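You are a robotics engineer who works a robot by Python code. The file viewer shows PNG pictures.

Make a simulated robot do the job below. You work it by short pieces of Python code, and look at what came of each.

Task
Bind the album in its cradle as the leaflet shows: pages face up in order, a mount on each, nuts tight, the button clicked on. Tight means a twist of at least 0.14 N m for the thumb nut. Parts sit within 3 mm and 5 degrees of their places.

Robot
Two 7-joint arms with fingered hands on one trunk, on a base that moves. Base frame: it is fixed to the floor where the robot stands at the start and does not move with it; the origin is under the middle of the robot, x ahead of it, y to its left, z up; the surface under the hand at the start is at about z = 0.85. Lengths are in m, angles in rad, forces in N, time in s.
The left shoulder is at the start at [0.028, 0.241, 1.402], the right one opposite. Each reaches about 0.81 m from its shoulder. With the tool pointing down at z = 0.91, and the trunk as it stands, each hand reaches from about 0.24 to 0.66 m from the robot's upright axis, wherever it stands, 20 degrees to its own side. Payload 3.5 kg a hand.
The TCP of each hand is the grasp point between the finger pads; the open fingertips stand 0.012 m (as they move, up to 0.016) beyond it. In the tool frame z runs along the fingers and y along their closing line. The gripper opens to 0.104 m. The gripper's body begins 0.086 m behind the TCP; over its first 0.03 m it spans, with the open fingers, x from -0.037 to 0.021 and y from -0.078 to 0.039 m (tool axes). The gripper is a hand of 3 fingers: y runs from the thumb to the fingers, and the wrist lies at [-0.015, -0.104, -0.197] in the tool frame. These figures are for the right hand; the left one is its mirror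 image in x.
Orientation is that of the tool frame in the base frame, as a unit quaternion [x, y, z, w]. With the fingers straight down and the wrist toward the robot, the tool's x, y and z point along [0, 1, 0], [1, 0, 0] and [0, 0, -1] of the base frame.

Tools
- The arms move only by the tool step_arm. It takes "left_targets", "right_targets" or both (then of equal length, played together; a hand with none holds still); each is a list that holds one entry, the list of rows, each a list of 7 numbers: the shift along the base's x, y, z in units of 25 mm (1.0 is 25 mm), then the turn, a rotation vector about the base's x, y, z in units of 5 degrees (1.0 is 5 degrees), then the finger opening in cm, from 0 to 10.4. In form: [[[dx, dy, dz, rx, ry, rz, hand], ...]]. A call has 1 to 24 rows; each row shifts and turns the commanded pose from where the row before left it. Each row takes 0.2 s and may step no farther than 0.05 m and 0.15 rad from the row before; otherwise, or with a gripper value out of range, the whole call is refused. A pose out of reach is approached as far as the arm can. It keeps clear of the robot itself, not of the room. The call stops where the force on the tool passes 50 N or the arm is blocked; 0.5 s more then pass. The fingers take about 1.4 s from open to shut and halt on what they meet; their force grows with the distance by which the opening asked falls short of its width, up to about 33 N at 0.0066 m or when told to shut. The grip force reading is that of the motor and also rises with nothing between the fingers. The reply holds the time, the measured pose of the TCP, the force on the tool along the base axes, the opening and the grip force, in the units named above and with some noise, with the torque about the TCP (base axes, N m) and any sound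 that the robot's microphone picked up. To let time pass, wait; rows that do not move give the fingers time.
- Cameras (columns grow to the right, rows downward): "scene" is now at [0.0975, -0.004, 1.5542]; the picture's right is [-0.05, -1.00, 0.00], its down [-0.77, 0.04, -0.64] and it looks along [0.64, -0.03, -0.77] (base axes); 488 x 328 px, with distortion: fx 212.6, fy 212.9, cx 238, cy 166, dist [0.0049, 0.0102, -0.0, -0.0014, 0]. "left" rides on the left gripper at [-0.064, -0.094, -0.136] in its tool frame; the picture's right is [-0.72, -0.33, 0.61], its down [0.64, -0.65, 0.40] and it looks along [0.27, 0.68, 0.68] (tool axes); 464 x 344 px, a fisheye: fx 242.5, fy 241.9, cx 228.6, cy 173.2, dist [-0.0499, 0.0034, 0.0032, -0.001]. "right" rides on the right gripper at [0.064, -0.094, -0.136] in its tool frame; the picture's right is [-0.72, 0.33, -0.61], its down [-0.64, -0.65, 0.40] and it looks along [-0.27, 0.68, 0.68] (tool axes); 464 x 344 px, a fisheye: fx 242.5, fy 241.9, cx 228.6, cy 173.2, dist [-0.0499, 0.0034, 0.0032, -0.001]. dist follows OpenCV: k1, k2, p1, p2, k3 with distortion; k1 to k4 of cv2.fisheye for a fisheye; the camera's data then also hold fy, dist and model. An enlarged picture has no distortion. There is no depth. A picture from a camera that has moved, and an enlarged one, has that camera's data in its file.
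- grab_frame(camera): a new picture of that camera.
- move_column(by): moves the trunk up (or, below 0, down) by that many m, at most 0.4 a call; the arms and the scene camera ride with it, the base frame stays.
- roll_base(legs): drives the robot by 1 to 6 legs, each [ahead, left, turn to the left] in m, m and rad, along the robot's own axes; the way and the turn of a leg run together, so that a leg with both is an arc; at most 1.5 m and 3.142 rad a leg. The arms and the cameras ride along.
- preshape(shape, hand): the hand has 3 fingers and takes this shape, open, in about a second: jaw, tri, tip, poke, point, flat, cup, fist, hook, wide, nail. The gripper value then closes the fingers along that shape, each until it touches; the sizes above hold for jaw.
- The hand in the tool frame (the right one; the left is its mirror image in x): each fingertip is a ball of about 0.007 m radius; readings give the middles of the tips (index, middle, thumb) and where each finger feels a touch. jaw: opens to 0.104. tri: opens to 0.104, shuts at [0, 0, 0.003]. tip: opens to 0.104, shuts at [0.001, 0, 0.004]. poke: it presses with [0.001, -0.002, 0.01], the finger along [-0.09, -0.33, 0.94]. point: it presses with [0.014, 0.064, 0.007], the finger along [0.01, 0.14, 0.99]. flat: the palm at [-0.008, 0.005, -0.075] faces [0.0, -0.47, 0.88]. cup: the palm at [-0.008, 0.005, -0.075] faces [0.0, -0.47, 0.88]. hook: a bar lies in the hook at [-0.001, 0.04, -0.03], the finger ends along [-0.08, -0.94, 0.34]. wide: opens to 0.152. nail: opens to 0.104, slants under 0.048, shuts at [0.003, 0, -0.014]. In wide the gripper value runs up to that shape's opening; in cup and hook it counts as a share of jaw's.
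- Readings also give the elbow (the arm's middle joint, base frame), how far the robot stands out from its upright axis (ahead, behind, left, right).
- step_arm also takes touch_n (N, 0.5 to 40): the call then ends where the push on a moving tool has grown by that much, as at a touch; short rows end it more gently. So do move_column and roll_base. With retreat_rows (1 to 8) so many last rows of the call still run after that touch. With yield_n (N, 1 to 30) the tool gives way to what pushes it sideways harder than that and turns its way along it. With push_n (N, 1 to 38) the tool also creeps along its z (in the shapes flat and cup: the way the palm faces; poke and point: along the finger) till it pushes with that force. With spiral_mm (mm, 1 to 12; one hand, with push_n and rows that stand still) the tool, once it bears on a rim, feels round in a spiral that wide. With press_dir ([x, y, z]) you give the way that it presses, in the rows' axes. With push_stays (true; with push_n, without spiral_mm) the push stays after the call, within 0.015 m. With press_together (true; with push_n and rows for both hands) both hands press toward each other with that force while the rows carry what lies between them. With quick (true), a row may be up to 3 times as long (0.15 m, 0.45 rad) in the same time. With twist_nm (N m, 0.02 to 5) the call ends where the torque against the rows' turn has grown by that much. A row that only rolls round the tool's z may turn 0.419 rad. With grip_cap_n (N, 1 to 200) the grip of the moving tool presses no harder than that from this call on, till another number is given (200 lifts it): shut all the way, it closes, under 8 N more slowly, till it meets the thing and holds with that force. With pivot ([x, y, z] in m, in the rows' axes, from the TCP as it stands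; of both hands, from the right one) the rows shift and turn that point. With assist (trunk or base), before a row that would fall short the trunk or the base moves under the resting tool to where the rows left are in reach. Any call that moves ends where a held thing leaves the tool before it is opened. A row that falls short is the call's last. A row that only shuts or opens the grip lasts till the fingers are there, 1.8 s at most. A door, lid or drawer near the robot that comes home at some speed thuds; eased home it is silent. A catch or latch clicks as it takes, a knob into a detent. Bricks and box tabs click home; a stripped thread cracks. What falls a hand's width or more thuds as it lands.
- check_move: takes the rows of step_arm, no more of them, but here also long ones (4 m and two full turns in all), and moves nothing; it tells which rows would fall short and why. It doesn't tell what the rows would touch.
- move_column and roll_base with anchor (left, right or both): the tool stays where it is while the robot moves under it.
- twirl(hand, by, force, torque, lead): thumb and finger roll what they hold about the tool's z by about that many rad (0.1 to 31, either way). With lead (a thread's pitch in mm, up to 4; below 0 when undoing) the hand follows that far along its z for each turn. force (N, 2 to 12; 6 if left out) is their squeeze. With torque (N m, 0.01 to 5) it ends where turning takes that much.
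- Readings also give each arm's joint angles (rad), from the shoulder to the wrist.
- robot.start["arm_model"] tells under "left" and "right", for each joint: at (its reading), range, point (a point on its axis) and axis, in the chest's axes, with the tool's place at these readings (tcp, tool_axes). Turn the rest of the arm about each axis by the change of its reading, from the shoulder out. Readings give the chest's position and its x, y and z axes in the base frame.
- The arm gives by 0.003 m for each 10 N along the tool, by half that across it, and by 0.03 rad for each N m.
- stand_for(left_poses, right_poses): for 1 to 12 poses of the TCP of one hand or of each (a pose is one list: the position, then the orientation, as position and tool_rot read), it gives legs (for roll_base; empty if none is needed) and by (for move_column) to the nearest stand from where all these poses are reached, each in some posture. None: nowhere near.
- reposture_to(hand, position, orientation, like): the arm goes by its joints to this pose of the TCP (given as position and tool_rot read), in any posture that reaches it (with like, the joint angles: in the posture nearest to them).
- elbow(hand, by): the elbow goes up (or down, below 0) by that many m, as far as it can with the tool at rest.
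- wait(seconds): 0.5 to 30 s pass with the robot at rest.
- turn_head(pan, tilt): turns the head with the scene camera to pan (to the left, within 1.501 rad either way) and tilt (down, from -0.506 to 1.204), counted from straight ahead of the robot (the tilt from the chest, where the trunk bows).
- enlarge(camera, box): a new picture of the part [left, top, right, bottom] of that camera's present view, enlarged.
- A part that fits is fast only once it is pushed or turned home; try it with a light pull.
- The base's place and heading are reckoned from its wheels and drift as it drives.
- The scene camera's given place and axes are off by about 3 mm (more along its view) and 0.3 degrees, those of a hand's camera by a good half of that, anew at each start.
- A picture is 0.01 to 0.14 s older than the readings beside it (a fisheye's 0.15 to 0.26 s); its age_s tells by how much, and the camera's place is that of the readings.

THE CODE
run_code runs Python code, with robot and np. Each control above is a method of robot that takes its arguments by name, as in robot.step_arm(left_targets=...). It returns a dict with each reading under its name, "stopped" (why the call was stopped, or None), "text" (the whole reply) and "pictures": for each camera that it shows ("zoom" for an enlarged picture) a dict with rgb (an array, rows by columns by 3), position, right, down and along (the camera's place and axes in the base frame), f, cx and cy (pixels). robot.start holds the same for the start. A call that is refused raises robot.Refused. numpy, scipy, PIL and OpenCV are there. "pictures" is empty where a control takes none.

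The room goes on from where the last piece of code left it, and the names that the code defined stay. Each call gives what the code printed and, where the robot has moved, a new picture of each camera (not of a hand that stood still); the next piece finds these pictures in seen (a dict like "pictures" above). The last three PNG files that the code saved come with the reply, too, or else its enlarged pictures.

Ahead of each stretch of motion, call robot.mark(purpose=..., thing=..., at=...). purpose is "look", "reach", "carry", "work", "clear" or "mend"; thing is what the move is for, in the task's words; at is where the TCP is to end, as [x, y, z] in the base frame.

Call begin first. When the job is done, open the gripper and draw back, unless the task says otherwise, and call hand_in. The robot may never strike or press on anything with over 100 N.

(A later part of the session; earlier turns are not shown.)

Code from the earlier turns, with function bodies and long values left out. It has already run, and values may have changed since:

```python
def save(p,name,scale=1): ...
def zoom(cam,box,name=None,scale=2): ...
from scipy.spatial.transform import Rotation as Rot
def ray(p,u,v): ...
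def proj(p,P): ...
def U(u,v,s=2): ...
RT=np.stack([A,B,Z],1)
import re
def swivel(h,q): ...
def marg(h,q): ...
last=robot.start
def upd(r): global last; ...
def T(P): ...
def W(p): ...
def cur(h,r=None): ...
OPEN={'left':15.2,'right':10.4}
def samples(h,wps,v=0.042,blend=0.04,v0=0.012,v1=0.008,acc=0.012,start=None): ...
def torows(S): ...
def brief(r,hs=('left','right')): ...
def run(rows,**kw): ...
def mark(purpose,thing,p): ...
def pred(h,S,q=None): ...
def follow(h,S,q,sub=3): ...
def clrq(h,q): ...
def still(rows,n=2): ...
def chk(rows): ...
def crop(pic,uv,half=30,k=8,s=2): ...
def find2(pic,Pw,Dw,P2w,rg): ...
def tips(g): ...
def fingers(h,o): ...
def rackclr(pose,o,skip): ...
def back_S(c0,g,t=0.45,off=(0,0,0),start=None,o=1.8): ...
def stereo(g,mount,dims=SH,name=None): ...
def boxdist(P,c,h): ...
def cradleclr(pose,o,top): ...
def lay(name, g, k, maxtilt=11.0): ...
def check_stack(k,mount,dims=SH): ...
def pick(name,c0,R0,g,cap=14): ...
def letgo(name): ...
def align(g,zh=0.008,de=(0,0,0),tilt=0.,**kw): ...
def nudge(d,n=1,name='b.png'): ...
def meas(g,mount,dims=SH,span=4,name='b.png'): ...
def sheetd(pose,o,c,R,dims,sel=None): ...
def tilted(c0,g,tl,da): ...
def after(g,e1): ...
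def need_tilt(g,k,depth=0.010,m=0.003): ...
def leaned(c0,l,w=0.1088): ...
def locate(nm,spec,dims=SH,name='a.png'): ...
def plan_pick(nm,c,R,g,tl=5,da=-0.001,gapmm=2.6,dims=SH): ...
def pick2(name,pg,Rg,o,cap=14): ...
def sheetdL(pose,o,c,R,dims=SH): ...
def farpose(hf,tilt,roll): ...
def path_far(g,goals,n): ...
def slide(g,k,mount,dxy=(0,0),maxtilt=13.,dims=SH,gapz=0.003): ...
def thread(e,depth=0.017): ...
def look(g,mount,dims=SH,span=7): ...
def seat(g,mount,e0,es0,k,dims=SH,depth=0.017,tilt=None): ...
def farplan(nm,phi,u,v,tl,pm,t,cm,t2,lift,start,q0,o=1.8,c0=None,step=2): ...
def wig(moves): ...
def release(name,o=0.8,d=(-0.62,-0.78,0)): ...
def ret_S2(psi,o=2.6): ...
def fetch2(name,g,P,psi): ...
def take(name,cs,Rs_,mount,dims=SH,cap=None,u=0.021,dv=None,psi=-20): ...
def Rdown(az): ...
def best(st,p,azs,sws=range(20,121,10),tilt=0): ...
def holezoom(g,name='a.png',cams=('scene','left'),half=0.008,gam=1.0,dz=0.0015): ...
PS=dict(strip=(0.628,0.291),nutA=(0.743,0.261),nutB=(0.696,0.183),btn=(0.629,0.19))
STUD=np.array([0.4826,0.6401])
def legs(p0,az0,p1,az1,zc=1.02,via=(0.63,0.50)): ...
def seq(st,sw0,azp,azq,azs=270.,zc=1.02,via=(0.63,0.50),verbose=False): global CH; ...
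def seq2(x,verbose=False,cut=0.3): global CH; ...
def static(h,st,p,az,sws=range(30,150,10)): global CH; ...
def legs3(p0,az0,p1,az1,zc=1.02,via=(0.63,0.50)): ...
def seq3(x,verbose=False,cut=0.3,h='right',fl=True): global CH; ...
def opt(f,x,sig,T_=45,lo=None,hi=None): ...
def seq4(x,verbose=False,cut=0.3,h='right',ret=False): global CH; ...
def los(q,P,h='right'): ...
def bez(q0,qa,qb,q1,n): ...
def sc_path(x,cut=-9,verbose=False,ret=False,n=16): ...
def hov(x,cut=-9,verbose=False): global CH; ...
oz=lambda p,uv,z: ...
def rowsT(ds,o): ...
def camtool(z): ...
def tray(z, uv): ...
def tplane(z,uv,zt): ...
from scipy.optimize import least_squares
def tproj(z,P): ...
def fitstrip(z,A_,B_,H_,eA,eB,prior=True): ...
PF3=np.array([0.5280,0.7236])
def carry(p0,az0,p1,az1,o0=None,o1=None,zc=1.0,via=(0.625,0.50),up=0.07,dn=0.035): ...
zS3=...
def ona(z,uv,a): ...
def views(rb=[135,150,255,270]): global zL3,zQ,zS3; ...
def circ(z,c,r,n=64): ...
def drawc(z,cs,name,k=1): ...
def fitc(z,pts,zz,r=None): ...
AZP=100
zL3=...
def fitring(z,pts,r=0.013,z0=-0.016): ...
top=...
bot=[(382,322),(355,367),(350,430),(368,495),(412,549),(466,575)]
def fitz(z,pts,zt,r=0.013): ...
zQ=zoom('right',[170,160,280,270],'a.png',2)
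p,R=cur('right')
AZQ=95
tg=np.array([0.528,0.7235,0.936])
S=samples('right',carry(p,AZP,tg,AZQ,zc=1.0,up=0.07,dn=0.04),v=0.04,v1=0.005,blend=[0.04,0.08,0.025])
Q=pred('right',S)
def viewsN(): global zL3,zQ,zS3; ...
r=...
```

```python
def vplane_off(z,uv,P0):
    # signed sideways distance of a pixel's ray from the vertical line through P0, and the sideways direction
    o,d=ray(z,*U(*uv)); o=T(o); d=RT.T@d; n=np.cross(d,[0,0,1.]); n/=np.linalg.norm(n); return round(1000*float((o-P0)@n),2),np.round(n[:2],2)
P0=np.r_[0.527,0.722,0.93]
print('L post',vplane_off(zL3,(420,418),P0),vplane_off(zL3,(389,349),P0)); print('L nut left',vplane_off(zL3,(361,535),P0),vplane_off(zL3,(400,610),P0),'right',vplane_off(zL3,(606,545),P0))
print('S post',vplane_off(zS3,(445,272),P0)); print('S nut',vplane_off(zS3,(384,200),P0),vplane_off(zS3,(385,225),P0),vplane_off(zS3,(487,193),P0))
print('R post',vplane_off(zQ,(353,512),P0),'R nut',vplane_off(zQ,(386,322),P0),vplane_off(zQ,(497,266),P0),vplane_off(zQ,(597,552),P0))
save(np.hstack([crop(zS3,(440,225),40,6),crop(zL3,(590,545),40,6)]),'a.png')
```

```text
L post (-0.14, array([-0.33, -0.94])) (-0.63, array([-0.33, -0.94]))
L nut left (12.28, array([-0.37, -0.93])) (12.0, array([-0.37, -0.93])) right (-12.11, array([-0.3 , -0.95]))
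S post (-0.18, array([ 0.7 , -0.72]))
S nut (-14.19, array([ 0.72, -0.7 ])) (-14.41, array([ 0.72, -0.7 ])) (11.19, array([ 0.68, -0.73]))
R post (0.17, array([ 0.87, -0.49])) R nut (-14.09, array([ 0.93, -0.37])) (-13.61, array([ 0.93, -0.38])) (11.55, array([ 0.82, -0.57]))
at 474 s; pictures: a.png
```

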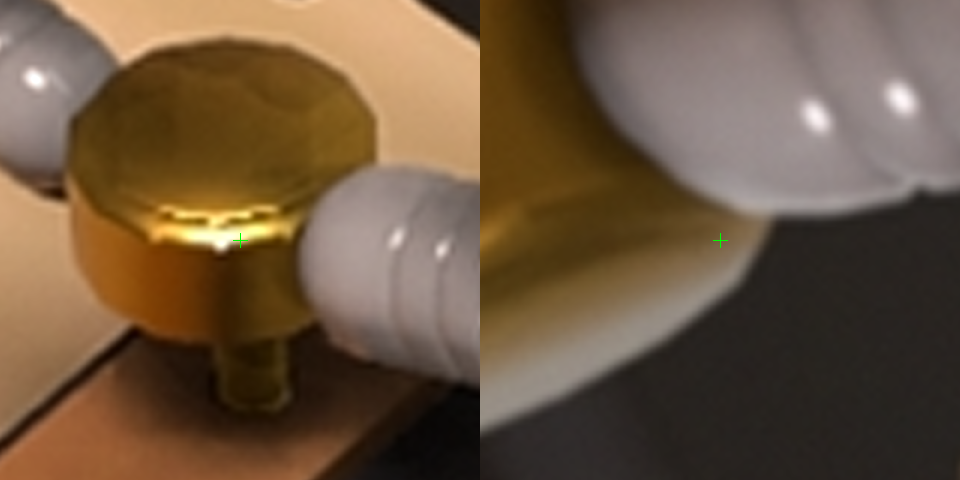

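```python
mark('carry','thumb nut',(0.529,0.723,0.924))
r=run({'right':rowsT([(0.7,-0.4,-3),(0.5,-0.3,-4),(0,0,-2.5),(0,0,-1.5),(0,0,-1.2),(0,0,-1),(0,0,-1),(0,0,-1),(0,0,-1),(0,0,0)],0)},touch_n=3); viewsN()
```

```text
t=476.3 stopped: stopped in row 10 (right hand): the force on the tool changed by as much as was asked; the commanded pose now lies on the row's line, as far along as the tool got ['right_touch: [[0.0005, 0.0117, -0.0093], -, [0.0029, -0.0132, -0.0146]]']
  right p [0.5291 0.7223 0.9236] F [ 0.8 -0.3  0.4] M [0.06 0.02 0.  ] open 0.0194 grip 10.5 sw 87 marg 0.40 clr 31
at 476 s; pictures: scene, right, a.png, c.png, b.png
```

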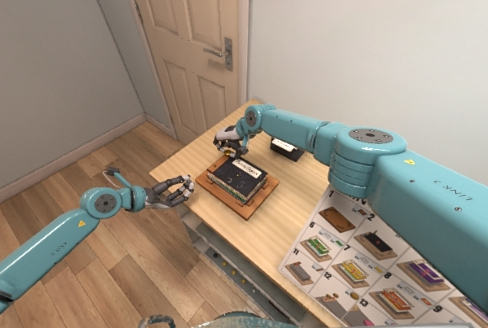

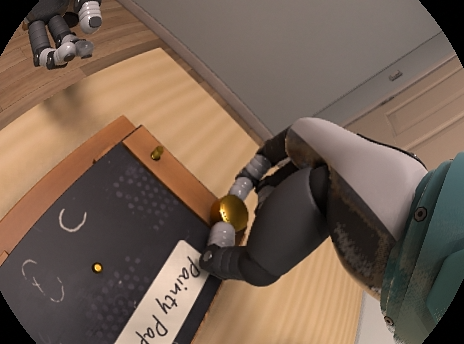

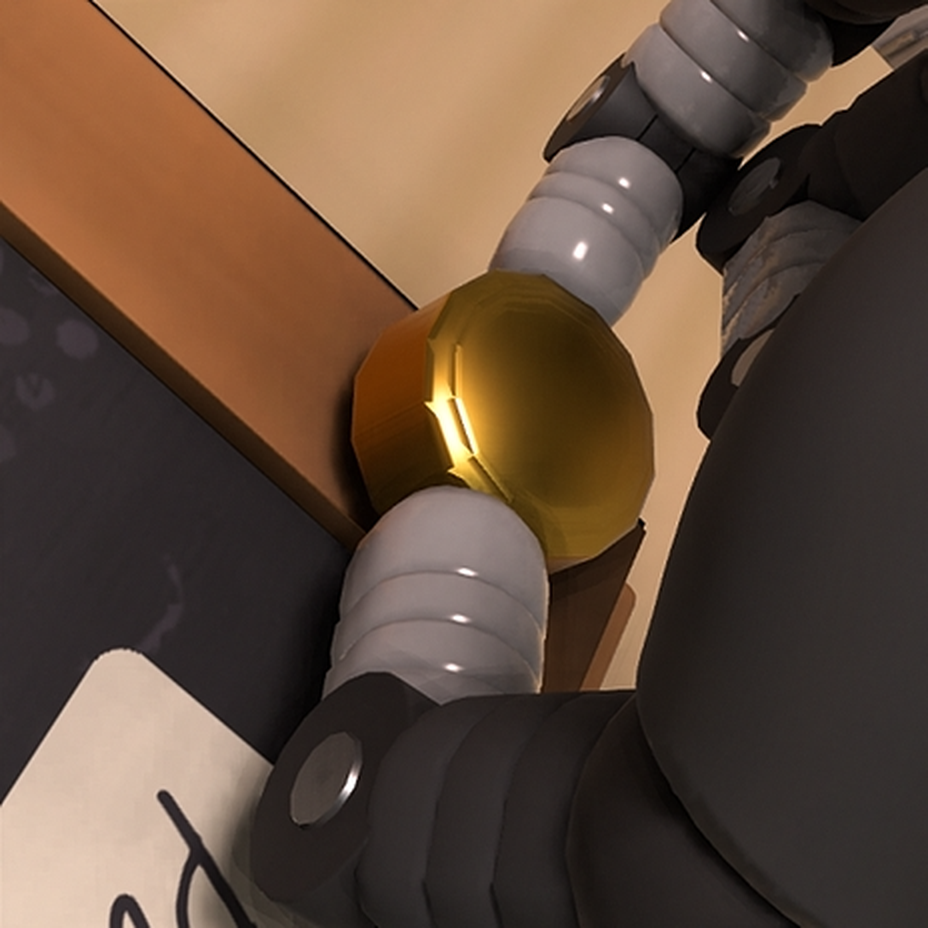

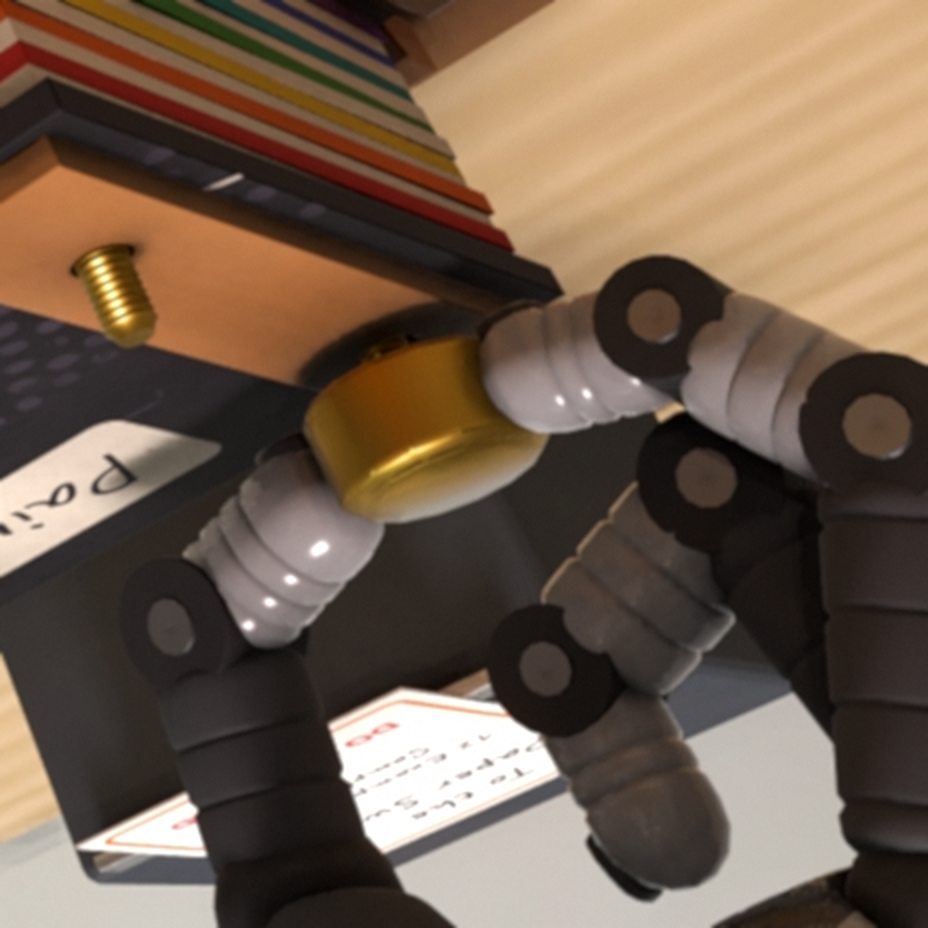

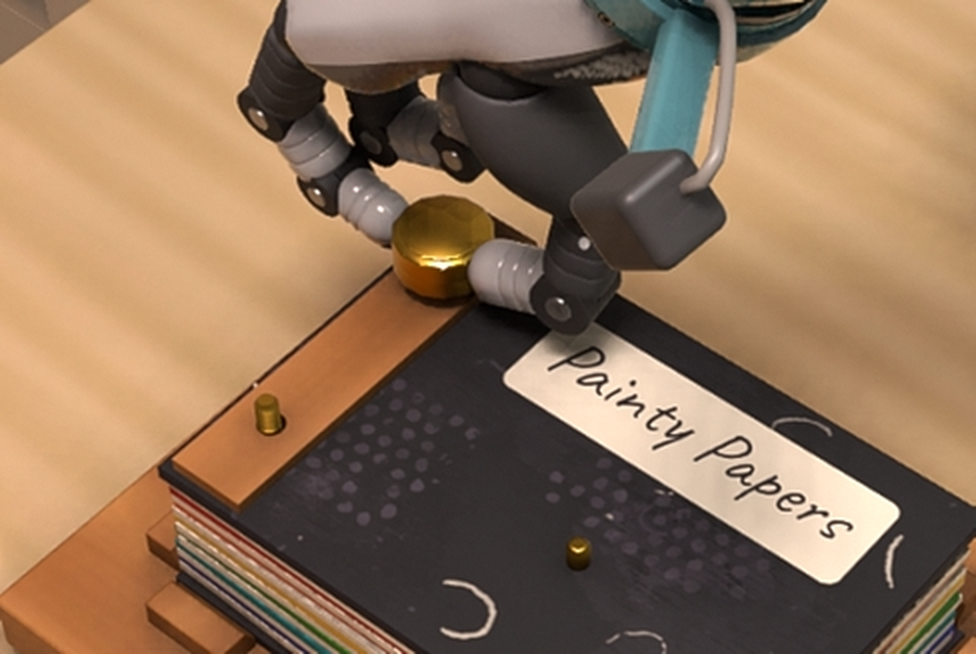

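```python
zT=zoom('left',[288,210,303,225],'a.png',2)
zT=zoom('left',[282,200,322,240],'a.png',2)
from scipy.ndimage import map_coordinates
g=zT['rgb'].astype(float).sum(2)
tip=ona(zL3,(135,335),0.4630); zs=np.linspace(tip[2]-0.0085,tip[2]-0.0012,146)
prof=np.mean([map_coordinates(g,proj(zT,W(np.c_[np.full_like(zs,0.463-0.0024),np.full_like(zs,tip[1]+0.0008+db),zs]))[:,::-1].T,order=1) for db in (-0.0006,0,0.0006)],0)
prof=prof-np.polyval(np.polyfit(zs-zs.mean(),prof,3),zs-zs.mean()); ps=np.linspace(0.6,1.5,91)
sp=[abs((prof*np.exp(2j*np.pi*zs*1000/q)).sum()) for q in ps]; print('pitch',ps[np.argmax(sp)],tip)
```

```text
pitch 1.0 [0.463  0.7213 0.9321]
at 476 s; pictures: a.png
```

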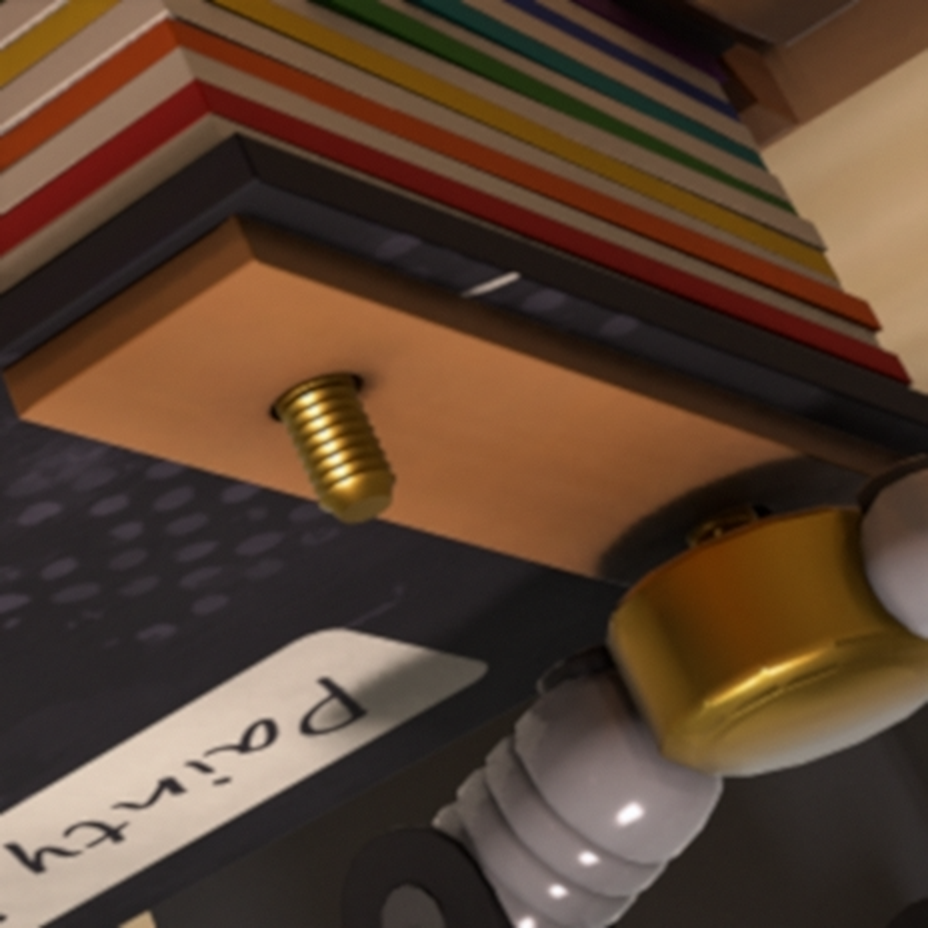

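```python
mark('work','thumb nut',(0.529,0.7225,0.916))
zT0=zT
r=run({'right':rowsT([(0,0,0)]*3,0)},push_n=3)
r=upd(robot.twirl(hand='right',by=6.3,force=6,torque=0.1,lead=1.0)); OPEN['right']=r['right_opening']*100; brief(r,['right']); print([l for l in r['text'].split('\n') if not re.match('left_|right_|chest|trunk|robot|stands|head',l)]); print(r['right_fingertips'])
zQ=zoom('right',[170,160,280,270],'a.png',2); zT=zoom('left',[296,208,336,248],'c.png',2)
```

```text
t=477.0 stopped: None ['right_touch: [[-0.0003, 0.0113, -0.0101], -, [0.0033, -0.0131, -0.0145]]']
  right p [0.5292 0.7224 0.9235] F [ 0.5 -1.   2.6] M [ 0.08 -0.    0.01] open 0.0194 grip 10.1 sw 87 marg 0.40 clr 31
t=499.5 stopped: None []
  right p [0.529  0.7221 0.9199] F [ 0.3  0.  -0.3] M [0.03 0.   0.02] open 0.0277 grip 0.0 sw 87 marg 0.40 clr 31
['time: 499.5', 'fingers rolled: 6.248', 'strokes: 11']
[[0.0062, 0.0211, -0.0137], [-0.009, -0.0016, -0.0515], [-0.001, -0.0211, -0.015]]
at 499 s; pictures: scene, right, a.png, c.png
```

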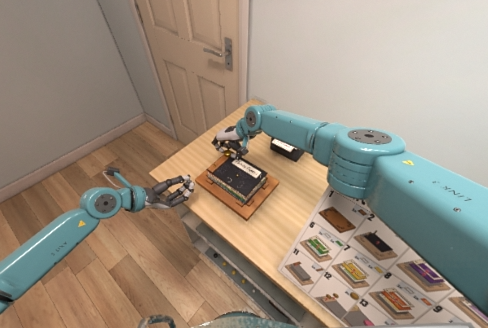

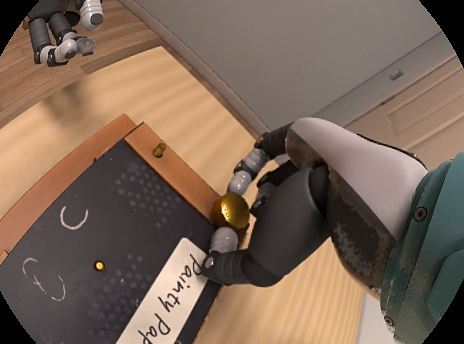

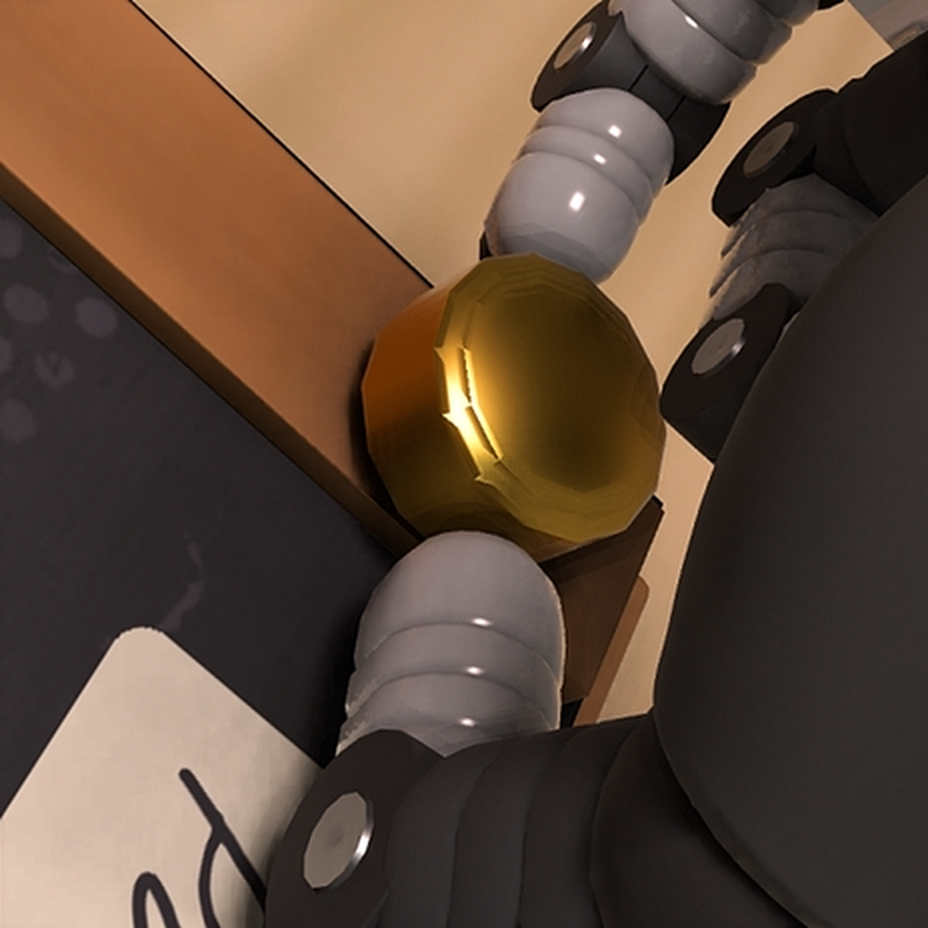

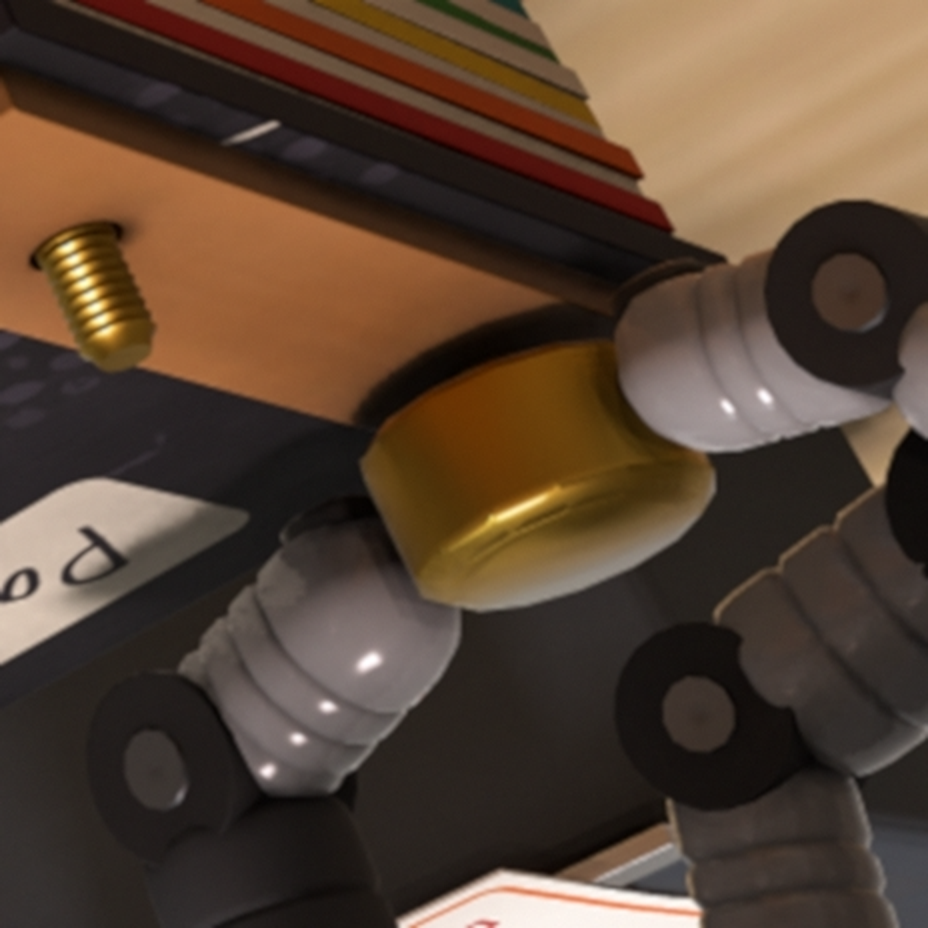

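```python
def zat(z,uv,P0,off):  # height where the ray passes a vertical line at P0+off (table xy)
    o,d=ray(z,*U(*uv)); o=T(o); d=RT.T@d; q=np.array(P0[:2])+off; t=(q-o[:2])@d[:2]/(d[:2]@d[:2]); return o[2]+t*d[2]
PFm=np.array([0.527,0.7222]); PNm=np.array([0.463,0.7213]); nl=np.array([-0.37,-0.93])
for nm,z,c,tp in (('before',zT0,(610,625),(360,503)),('after',zT,(361,463),(125,352))):
    print(nm,'nut bottom below tip, mm',round(1000*(zat(z,tp,PNm,0)-zat(z,c,PFm,0.013*nl)),2))
print('strip top below tip',1000*(zat(zT,(125,352),PNm,0)-zat(zT,(76,246),PNm,0)))
p,R=cur('right'); print(p)
```

```text
before nut bottom below tip, mm 4.55
after nut bottom below tip, mm 5.9
strip top below tip 8.909395863401448
[0.529  0.7221 0.9199]
at 499 s; pictures: none, as the robot has not moved
```

```python
def nutz(z,pts,P,tp,Pref):
    # bottom edge points on the camera side of a 13 mm cylinder
    zs=[]
    for uv in pts:
        o,d=ray(z,*U(*uv)); o=T(o); d=RT.T@d; e=o[:2]-P; a_=d[:2]@d[:2]; b_=e@d[:2]; t=(-b_-np.sqrt(b_*b_-a_*(e@e-0.0129**2)))/a_; zs.append(o[2]+t*d[2])
    return np.round(1000*(zat(z,tp,Pref,0)-np.array(zs)),1)
print('before',nutz(zT0,[(650,577),(700,546),(760,519),(820,508)],PFm,(360,503),PNm))
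print('after',nutz(zT,[(410,402),(450,378),(500,356),(560,341)],PFm,(125,352),PNm))
save(np.hstack([crop(zT0,(720,560),60,4),crop(zT,(475,390),60,4)]),'a.png')
```

```text
before [3.7 3.8 4.  3.7]
after [5.4 5.5 5.7 5.7]
at 499 s; pictures: a.png
```

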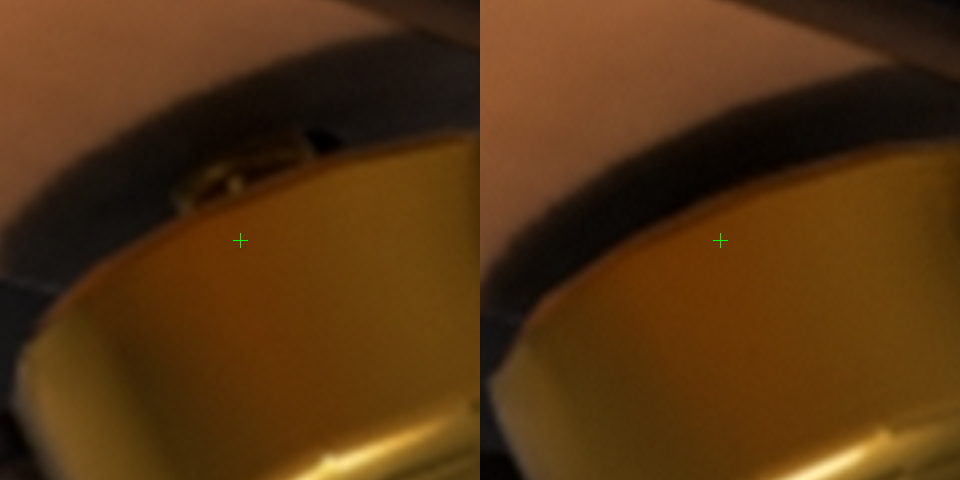

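```python
def tw(by,force=6,torque=0.1,lead=1.0):
    global zQ,zT
    r=upd(robot.twirl(hand='right',by=by,force=force,torque=torque,lead=lead)); OPEN['right']=r['right_opening']*100; brief(r,['right']); print([l for l in r['text'].split('\n') if not re.match('left_|right_|chest|trunk|robot|stands|head',l)])
    zQ=zoom('right',[170,160,280,270],'a.png',2); zT=zoom('left',LB,'c.png',2); return r
LB=[296,208,336,248]
r=tw(17,6,0.1)
```

```text
t=553.2 stopped: the wrist has no room to roll ['right_touch: [[0.001, 0.0122, -0.0118], -, [0.0028, -0.0133, -0.0154]]']
  right p [0.5295 0.7236 0.9178] F [-0.6 -1.   0.4] M [ 0.02 -0.01  0.01] open 0.02 grip 3.5 sw 86 marg 0.38 clr 31
['time: 553.2', 'fingers rolled: 13.998', 'strokes: 23', 'stopped: the wrist has no room to roll']
at 553 s; pictures: scene, right, a.png, c.png
```

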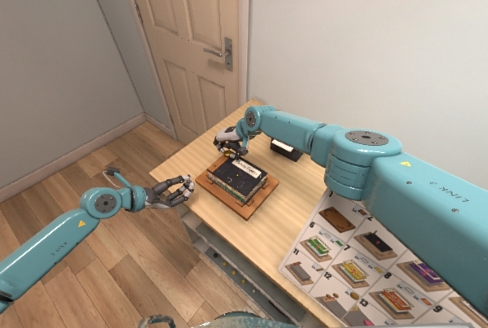

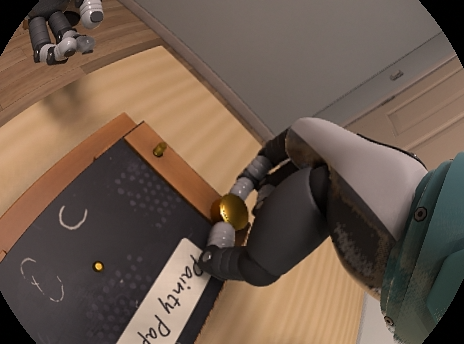

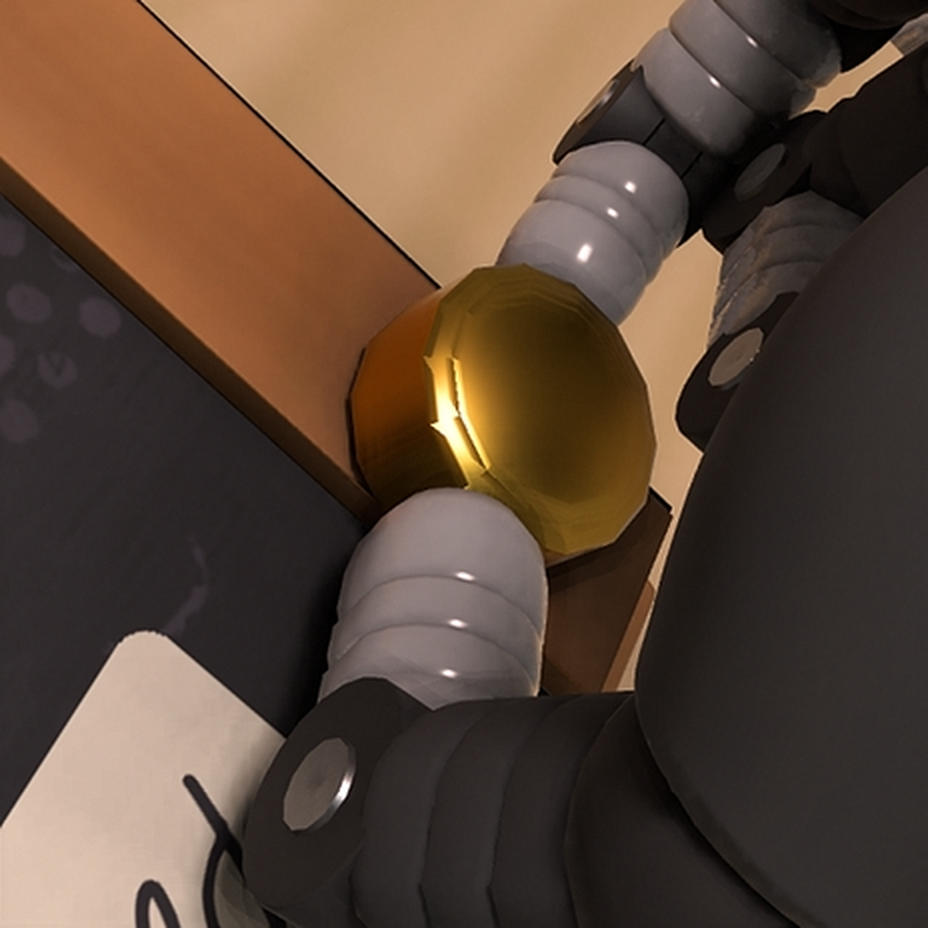

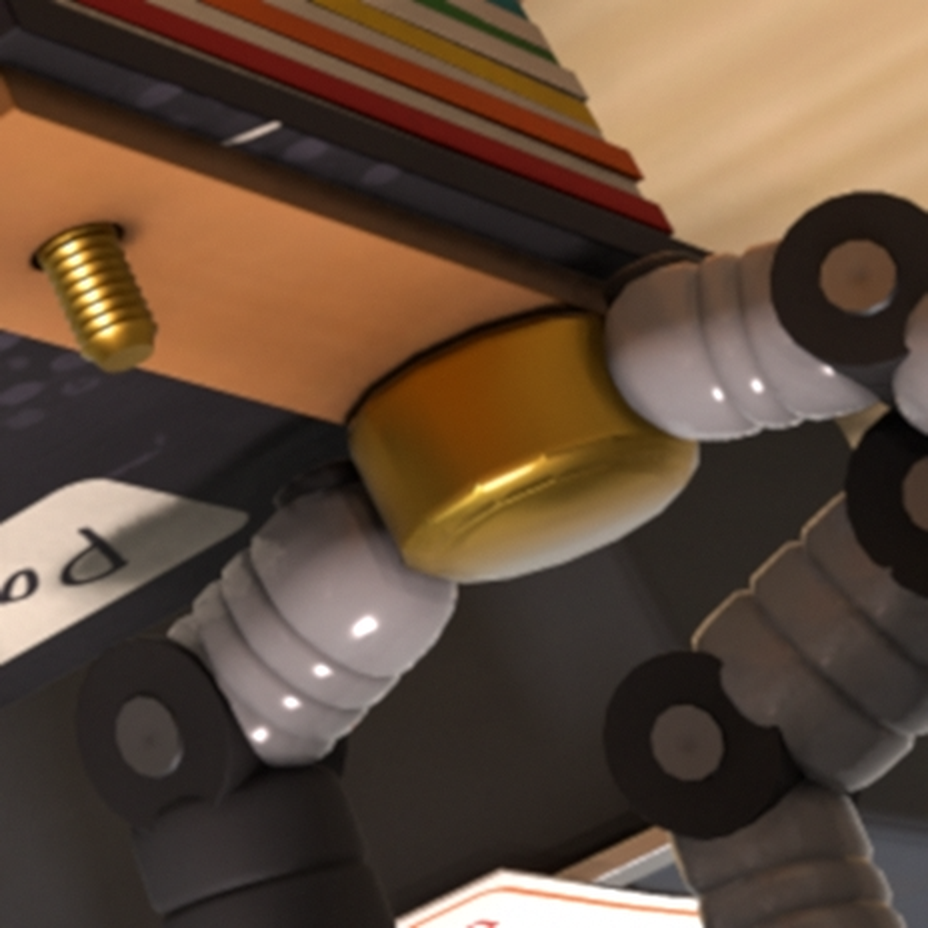

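```python
print('nut below tip',nutz(zT,[(400,371),(440,349),(490,328),(550,312)],PFm,(125,352),PNm))
print([l for l in last['text'].split('\n') if re.search('allow|joint angles|fingertips|moment',l)])
p,R=cur('right')
S=[(p,Rot.from_matrix(Rdown(az)),0) for az in np.arange(95,14,-10)]; Q=follow('right',S,np.array(last['right_joint angles']))
for az,q in zip(np.arange(85,14,-10),Q): print(az,np.round(q,2),round(marg('right',q),2),round(1000*clrq('right',q)),round(swivel('right',q)))
chk({'right':rowsT([(0,0,0,-5)]*14,0)})
save(crop(zT,(475,360),70,6),'a.png')
```

```text
nut below tip [8.  8.1 8.2 8.3]
['left_moment: [0.0, -0.01, 0.02]', 'left_fingertips: [[-0.0067, 0.0108, 0.0038], [0.0106, 0.0114, 0.0032], [0.0011, -0.0121, 0.0034]]', 'left_joint angles: [0.312, 0.677, -0.616, 1.712, -1.852, 0.719, -0.55]', 'right_moment: [0.01, -0.02, 0.01]', 'right_fingertips: [[0.0021, 0.0166, -0.013], [-0.0082, -0.0034, -0.056], [0.0021, -0.0196, -0.0148]]', 'right_joint angles: [1.264, -0.019, -1.578, 0.52, 1.712, -0.656, -0.538]']
85 [ 1.31  0.02 -1.73  0.67  1.54 -0.57 -0.07] 0.43 34 94
75 [ 1.36  0.03 -1.87  0.77  1.34 -0.55  0.4 ] 0.43 40 102
65 [ 1.38  0.01 -1.93  0.82  1.15 -0.6   0.79] 0.41 47 105
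55 [ 1.39 -0.02 -1.96  0.83  1.02 -0.7   1.07] 0.38 53 106
45 [ 1.38 -0.07 -1.96  0.79  0.97 -0.81  1.27] 0.33 58 106
35 [ 1.37 -0.13 -1.96  0.71  0.95 -0.91  1.4 ] 0.27 67 106
25 [ 1.34 -0.23 -1.95  0.56  0.97 -1.    1.49] 0.17 82 104
15 [ 1.27 -0.4  -1.92  0.22  1.01 -1.03  1.47] 0.0 116 102
['every row is in reach']
at 553 s; pictures: scene, a.png
```

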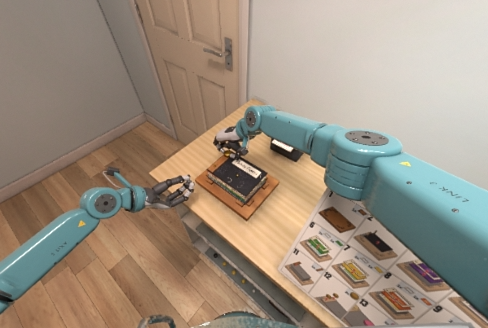

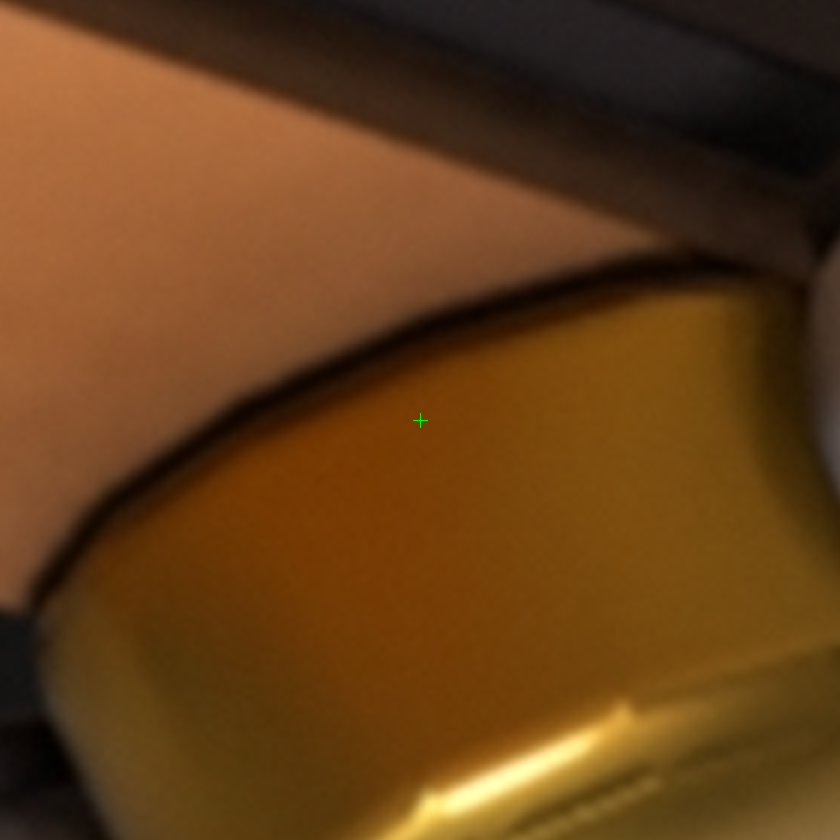

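```python
r=run({'right':rowsT([(0,0,0)]*3,0)},grip_cap_n=24); print(r['right_fingertips'],r['right_moment'])
p,R=cur('right'); pv=[float(x) for x in RT@(R@np.array([0.001,-0.0005,0]))]
r=run({'right':rowsT([(0,0,0,-2.2)]*22,0)},twist_nm=0.19,pivot=pv); print(r['right_fingertips'],r['right_moment'])
p,R=cur('right'); print('az',np.degrees(np.arctan2(R[1,1],R[0,1])))
zQ=zoom('right',[170,160,280,270],'a.png',2); zT=zoom('left',LB,'c.png',2)
```

```text
t=554.1 stopped: None ['right_touch: [[0.001, 0.0132, -0.0104], -, [0.0045, -0.0124, -0.0116]]']
  right p [0.53   0.7235 0.9177] F [ 1.1 -0.3  0.1] M [0.03 0.04 0.02] open 0.0196 grip 10.6 sw 86 marg 0.38 clr 31
[[0.0026, 0.0172, -0.0125], [-0.0082, -0.0026, -0.0575], [0.0036, -0.0195, -0.0149]] [0.04, 0.03, 0.02]
t=557.9 stopped: stopped in row 12 (right hand): the torque grew by the amount asked; the commanded pose is now the measured one ['right_touch: [[0.0034, 0.012, -0.0094], -, [0.0003, -0.0129, -0.0108]]']
  right p [0.5322 0.7219 0.9191] F [ 0.8 -0.3 -0.1] M [0.   0.02 0.19] open 0.0181 grip 23.8 sw 103 marg 0.45 clr 41
[[0.0029, 0.0158, -0.0132], [-0.0082, -0.0026, -0.0578], [0.0002, -0.0183, -0.0153]] [0.01, 0.02, 0.19]
az 71.50705955476904
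at 558 s; pictures: scene, right, a.png, c.png
```

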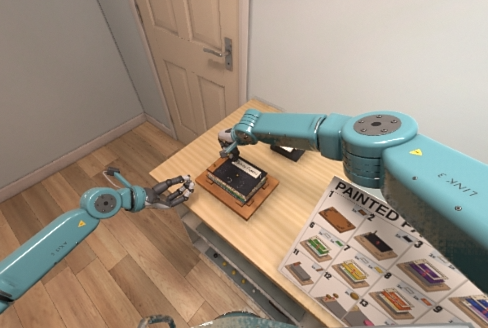

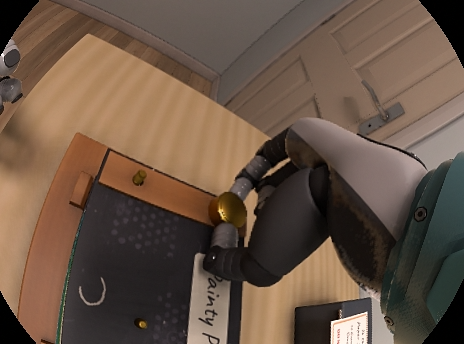

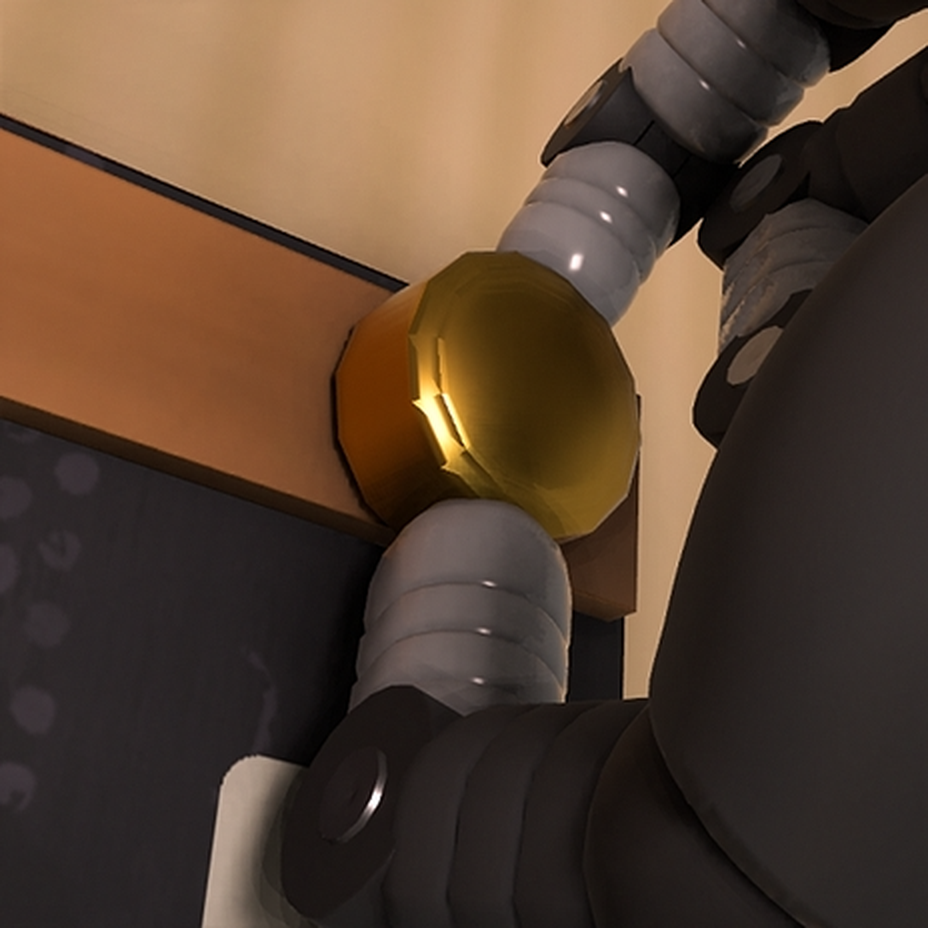

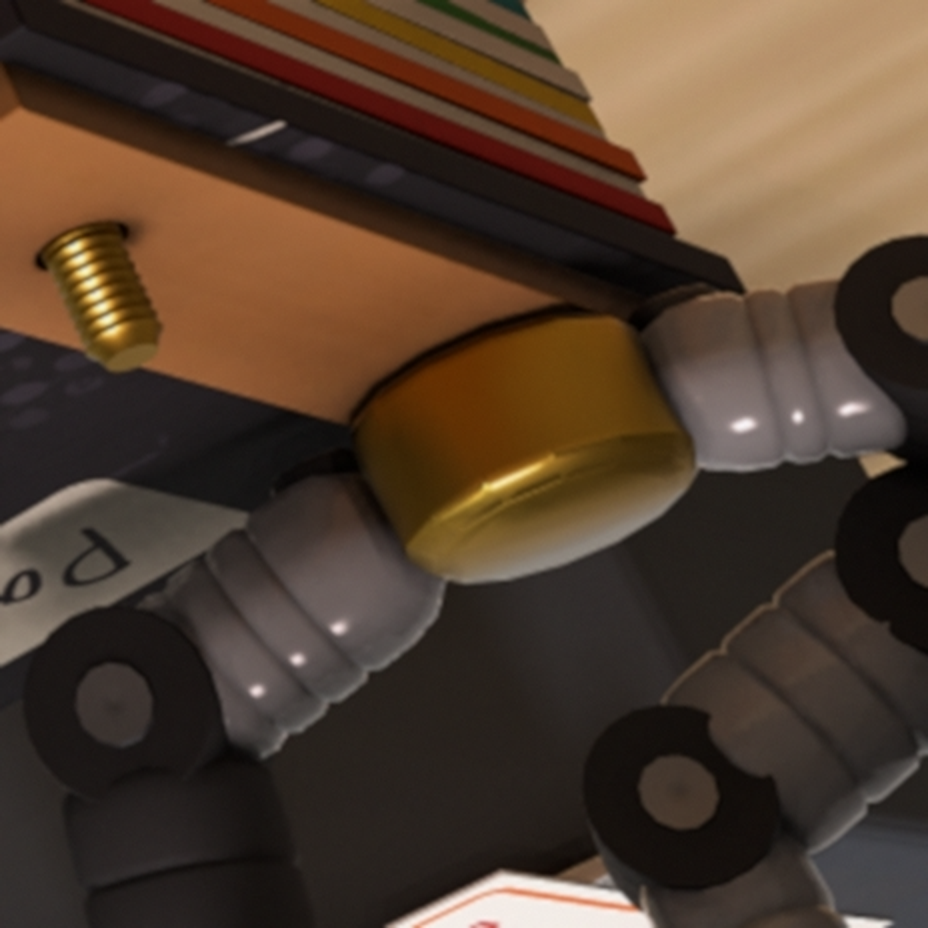

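```python
g=robot.grab_frame(camera='right'); print([k for k in g.keys()]); print(g['text'][:300])
c=robot.check_move(right_targets=[[[0,0,0,0,0,0,0]]]); print([k for k in c.keys()]); print(c.get('right_moment'))
```

```text
['stopped', 'text', 'taken', 'pictures']
taken
['stopped', 'text', 'every row is in reach', 'right fingertips at the last pose, as now bent (base frame)', 'pictures']
None
at 558 s; pictures: scene
```

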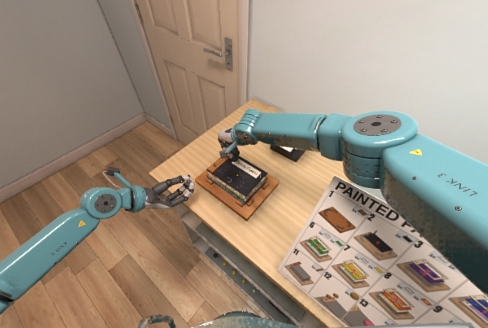

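```python
r=upd(robot.wait(seconds=0.5)); brief(r,['right'])
```

```text
t=558.4 stopped: None ['right_touch: [[0.0027, 0.0117, -0.0093], -, [0.0003, -0.0134, -0.0111]]']
  right p [0.5322 0.7219 0.9191] F [1.6 0.9 0. ] M [-0.01  0.02  0.2 ] open 0.0181 grip 24.0 sw 103 marg 0.45 clr 41
at 558 s; pictures: scene
```

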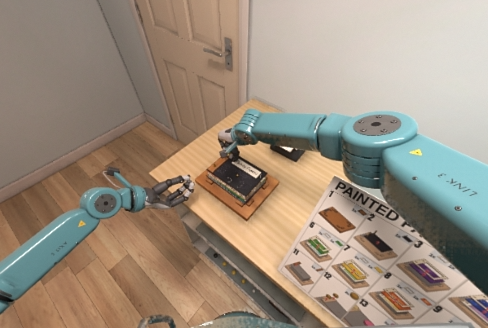

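```python
PS['nutB']=(0.6950,0.1868); PS['btn']=(0.6309,0.194)
q0=np.array(last['right_joint angles']); p,R=cur('right')
def trip(q,p0,a0,p1,a1,zc=0.99,via=(0.625,0.5)):
    S=samples('right',carry(p0,a0,p1,a1,zc=zc,via=via,up=0.06,dn=0.06),v=0.06,v0=0.05,v1=0.05,blend=[0.035,0.08,0.03],start=(p0,Rdown(a0))); Q=follow('right',S,q,1)
    return Q[-1],(round(min(marg('right',y) for y in Q),2),round(1000*min(clrq('right',y) for y in Q)),round(swivel('right',Q[-1])),round(Q[-1][3],2))
for pB in (115,125,135):
  q1,i1=trip(q0,p,71.5,np.r_[PS['nutB'],0.853],pB)
  for qB in (95,105):
    q2,i2=trip(q1,np.r_[PS['nutB'],0.853],pB,np.r_[0.465,0.7225,0.918],qB)
    q2b=follow('right',[(np.r_[0.465,0.7225,0.918],Rot.from_matrix(Rdown(a)),0) for a in (qB,qB-12,qB-25)],q2)[-1]
    q3,i3=trip(q2b,np.r_[0.465,0.7225,0.918],qB-25,np.r_[PS['btn'],0.852],120)
    q4,i4=trip(q3,np.r_[PS['btn'],0.852],120,np.r_[STUD,0.914],95)
    print(pB,qB,i1,i2,i3,i4)
```

```text
115 95 (np.float64(0.26), 43, 120, np.float64(0.93)) (np.float64(0.35), 51, 108, np.float64(0.89)) (np.float64(0.16), 37, 127, np.float64(1.31)) (np.float64(0.0), 45, 146, np.float64(1.36))
115 105 (np.float64(0.26), 43, 120, np.float64(0.93)) (np.float64(0.35), 43, 101, np.float64(0.76)) (np.float64(0.19), 45, 126, np.float64(1.31)) (np.float64(0.0), 45, 146, np.float64(1.38))
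125 95 (np.float64(0.34), 48, 117, np.float64(0.81)) (np.float64(0.42), 50, 108, np.float64(0.89)) (np.float64(0.19), 37, 127, np.float64(1.31)) (np.float64(0.0), 45, 146, np.float64(1.36))
125 105 (np.float64(0.34), 48, 117, np.float64(0.81)) (np.float64(0.41), 42, 100, np.float64(0.76)) (np.float64(0.23), 45, 126, np.float64(1.31)) (np.float64(0.0), 45, 146, np.float64(1.38))
135 95 (np.float64(0.43), 50, 115, np.float64(0.69)) (np.float64(0.43), 49, 107, np.float64(0.89)) (np.float64(0.19), 37, 127, np.float64(1.31)) (np.float64(0.0), 45, 146, np.float64(1.36))
135 105 (np.float64(0.43), 50, 115, np.float64(0.69)) (np.float64(0.41), 41, 99, np.float64(0.76)) (np.float64(0.25), 45, 126, np.float64(1.31)) (np.float64(0.0), 45, 147, np.float64(1.37))
at 558 s; pictures: none, as the robot has not moved
```

```python
mark('clear','thumb nut',(0.532,0.722,0.97))
r=run({'right':rowsT([(0,0,0)],3.4)})
p,R=cur('right'); AZP=135; tg=np.r_[PS['nutB'],0.885]-Rdown(AZP)@np.array([0.0005,0.0025,0])
mark('reach','thumb nut',np.r_[tg[:2],0.853])
S=samples('right',carry(p,71.5,tg,AZP,3.7,3.7,zc=0.99,up=0.06,dn=0.05),v=0.042,blend=[0.035,0.08,0.03]); Q=pred('right',S)
if min(clrq('right',q) for q in Q)>0.033 and chk({'right':torows(S)}):
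    r=run({'right':still(torows(S))}); print(r['right_joint angles'],r['right_fingertips'])
    zQ=zoom('right',[150,170,270,290],'a.png',2); zT=zoom('left',LB,'c.png',2)
```

```text
t=560.0 stopped: None []
  right p [0.5319 0.7222 0.9191] F [ 0.2 -0.4  0.7] M [0.01 0.03 0.01] open 0.0341 grip 0.0 sw 103 marg 0.44 clr 41
right rows 20 sw [103, 103, 103, 101, 98, 97, 99, 103, 107, 111] 112 marg 0.46 clr 48 end [ 1.04  1.12 -1.57  0.84  2.38 -1.33 -2.2 ] err 0.0000
['every row is in reach']
t=564.5 stopped: None []
  right p [0.6957 0.1854 0.8843] F [ 0.6 -0.3 -0.2] M [ 0.   -0.01 -0.02] open 0.036 grip 0.0 sw 111 marg 0.49 clr 69
[1.03, 1.131, -1.566, 0.852, 2.37, -1.316, -2.192] [[0.0022, 0.0259, -0.0129], [-0.0082, -0.0038, -0.0482], [0.0008, -0.0253, -0.0151]]
at 565 s; pictures: scene, right, a.png, c.png
```

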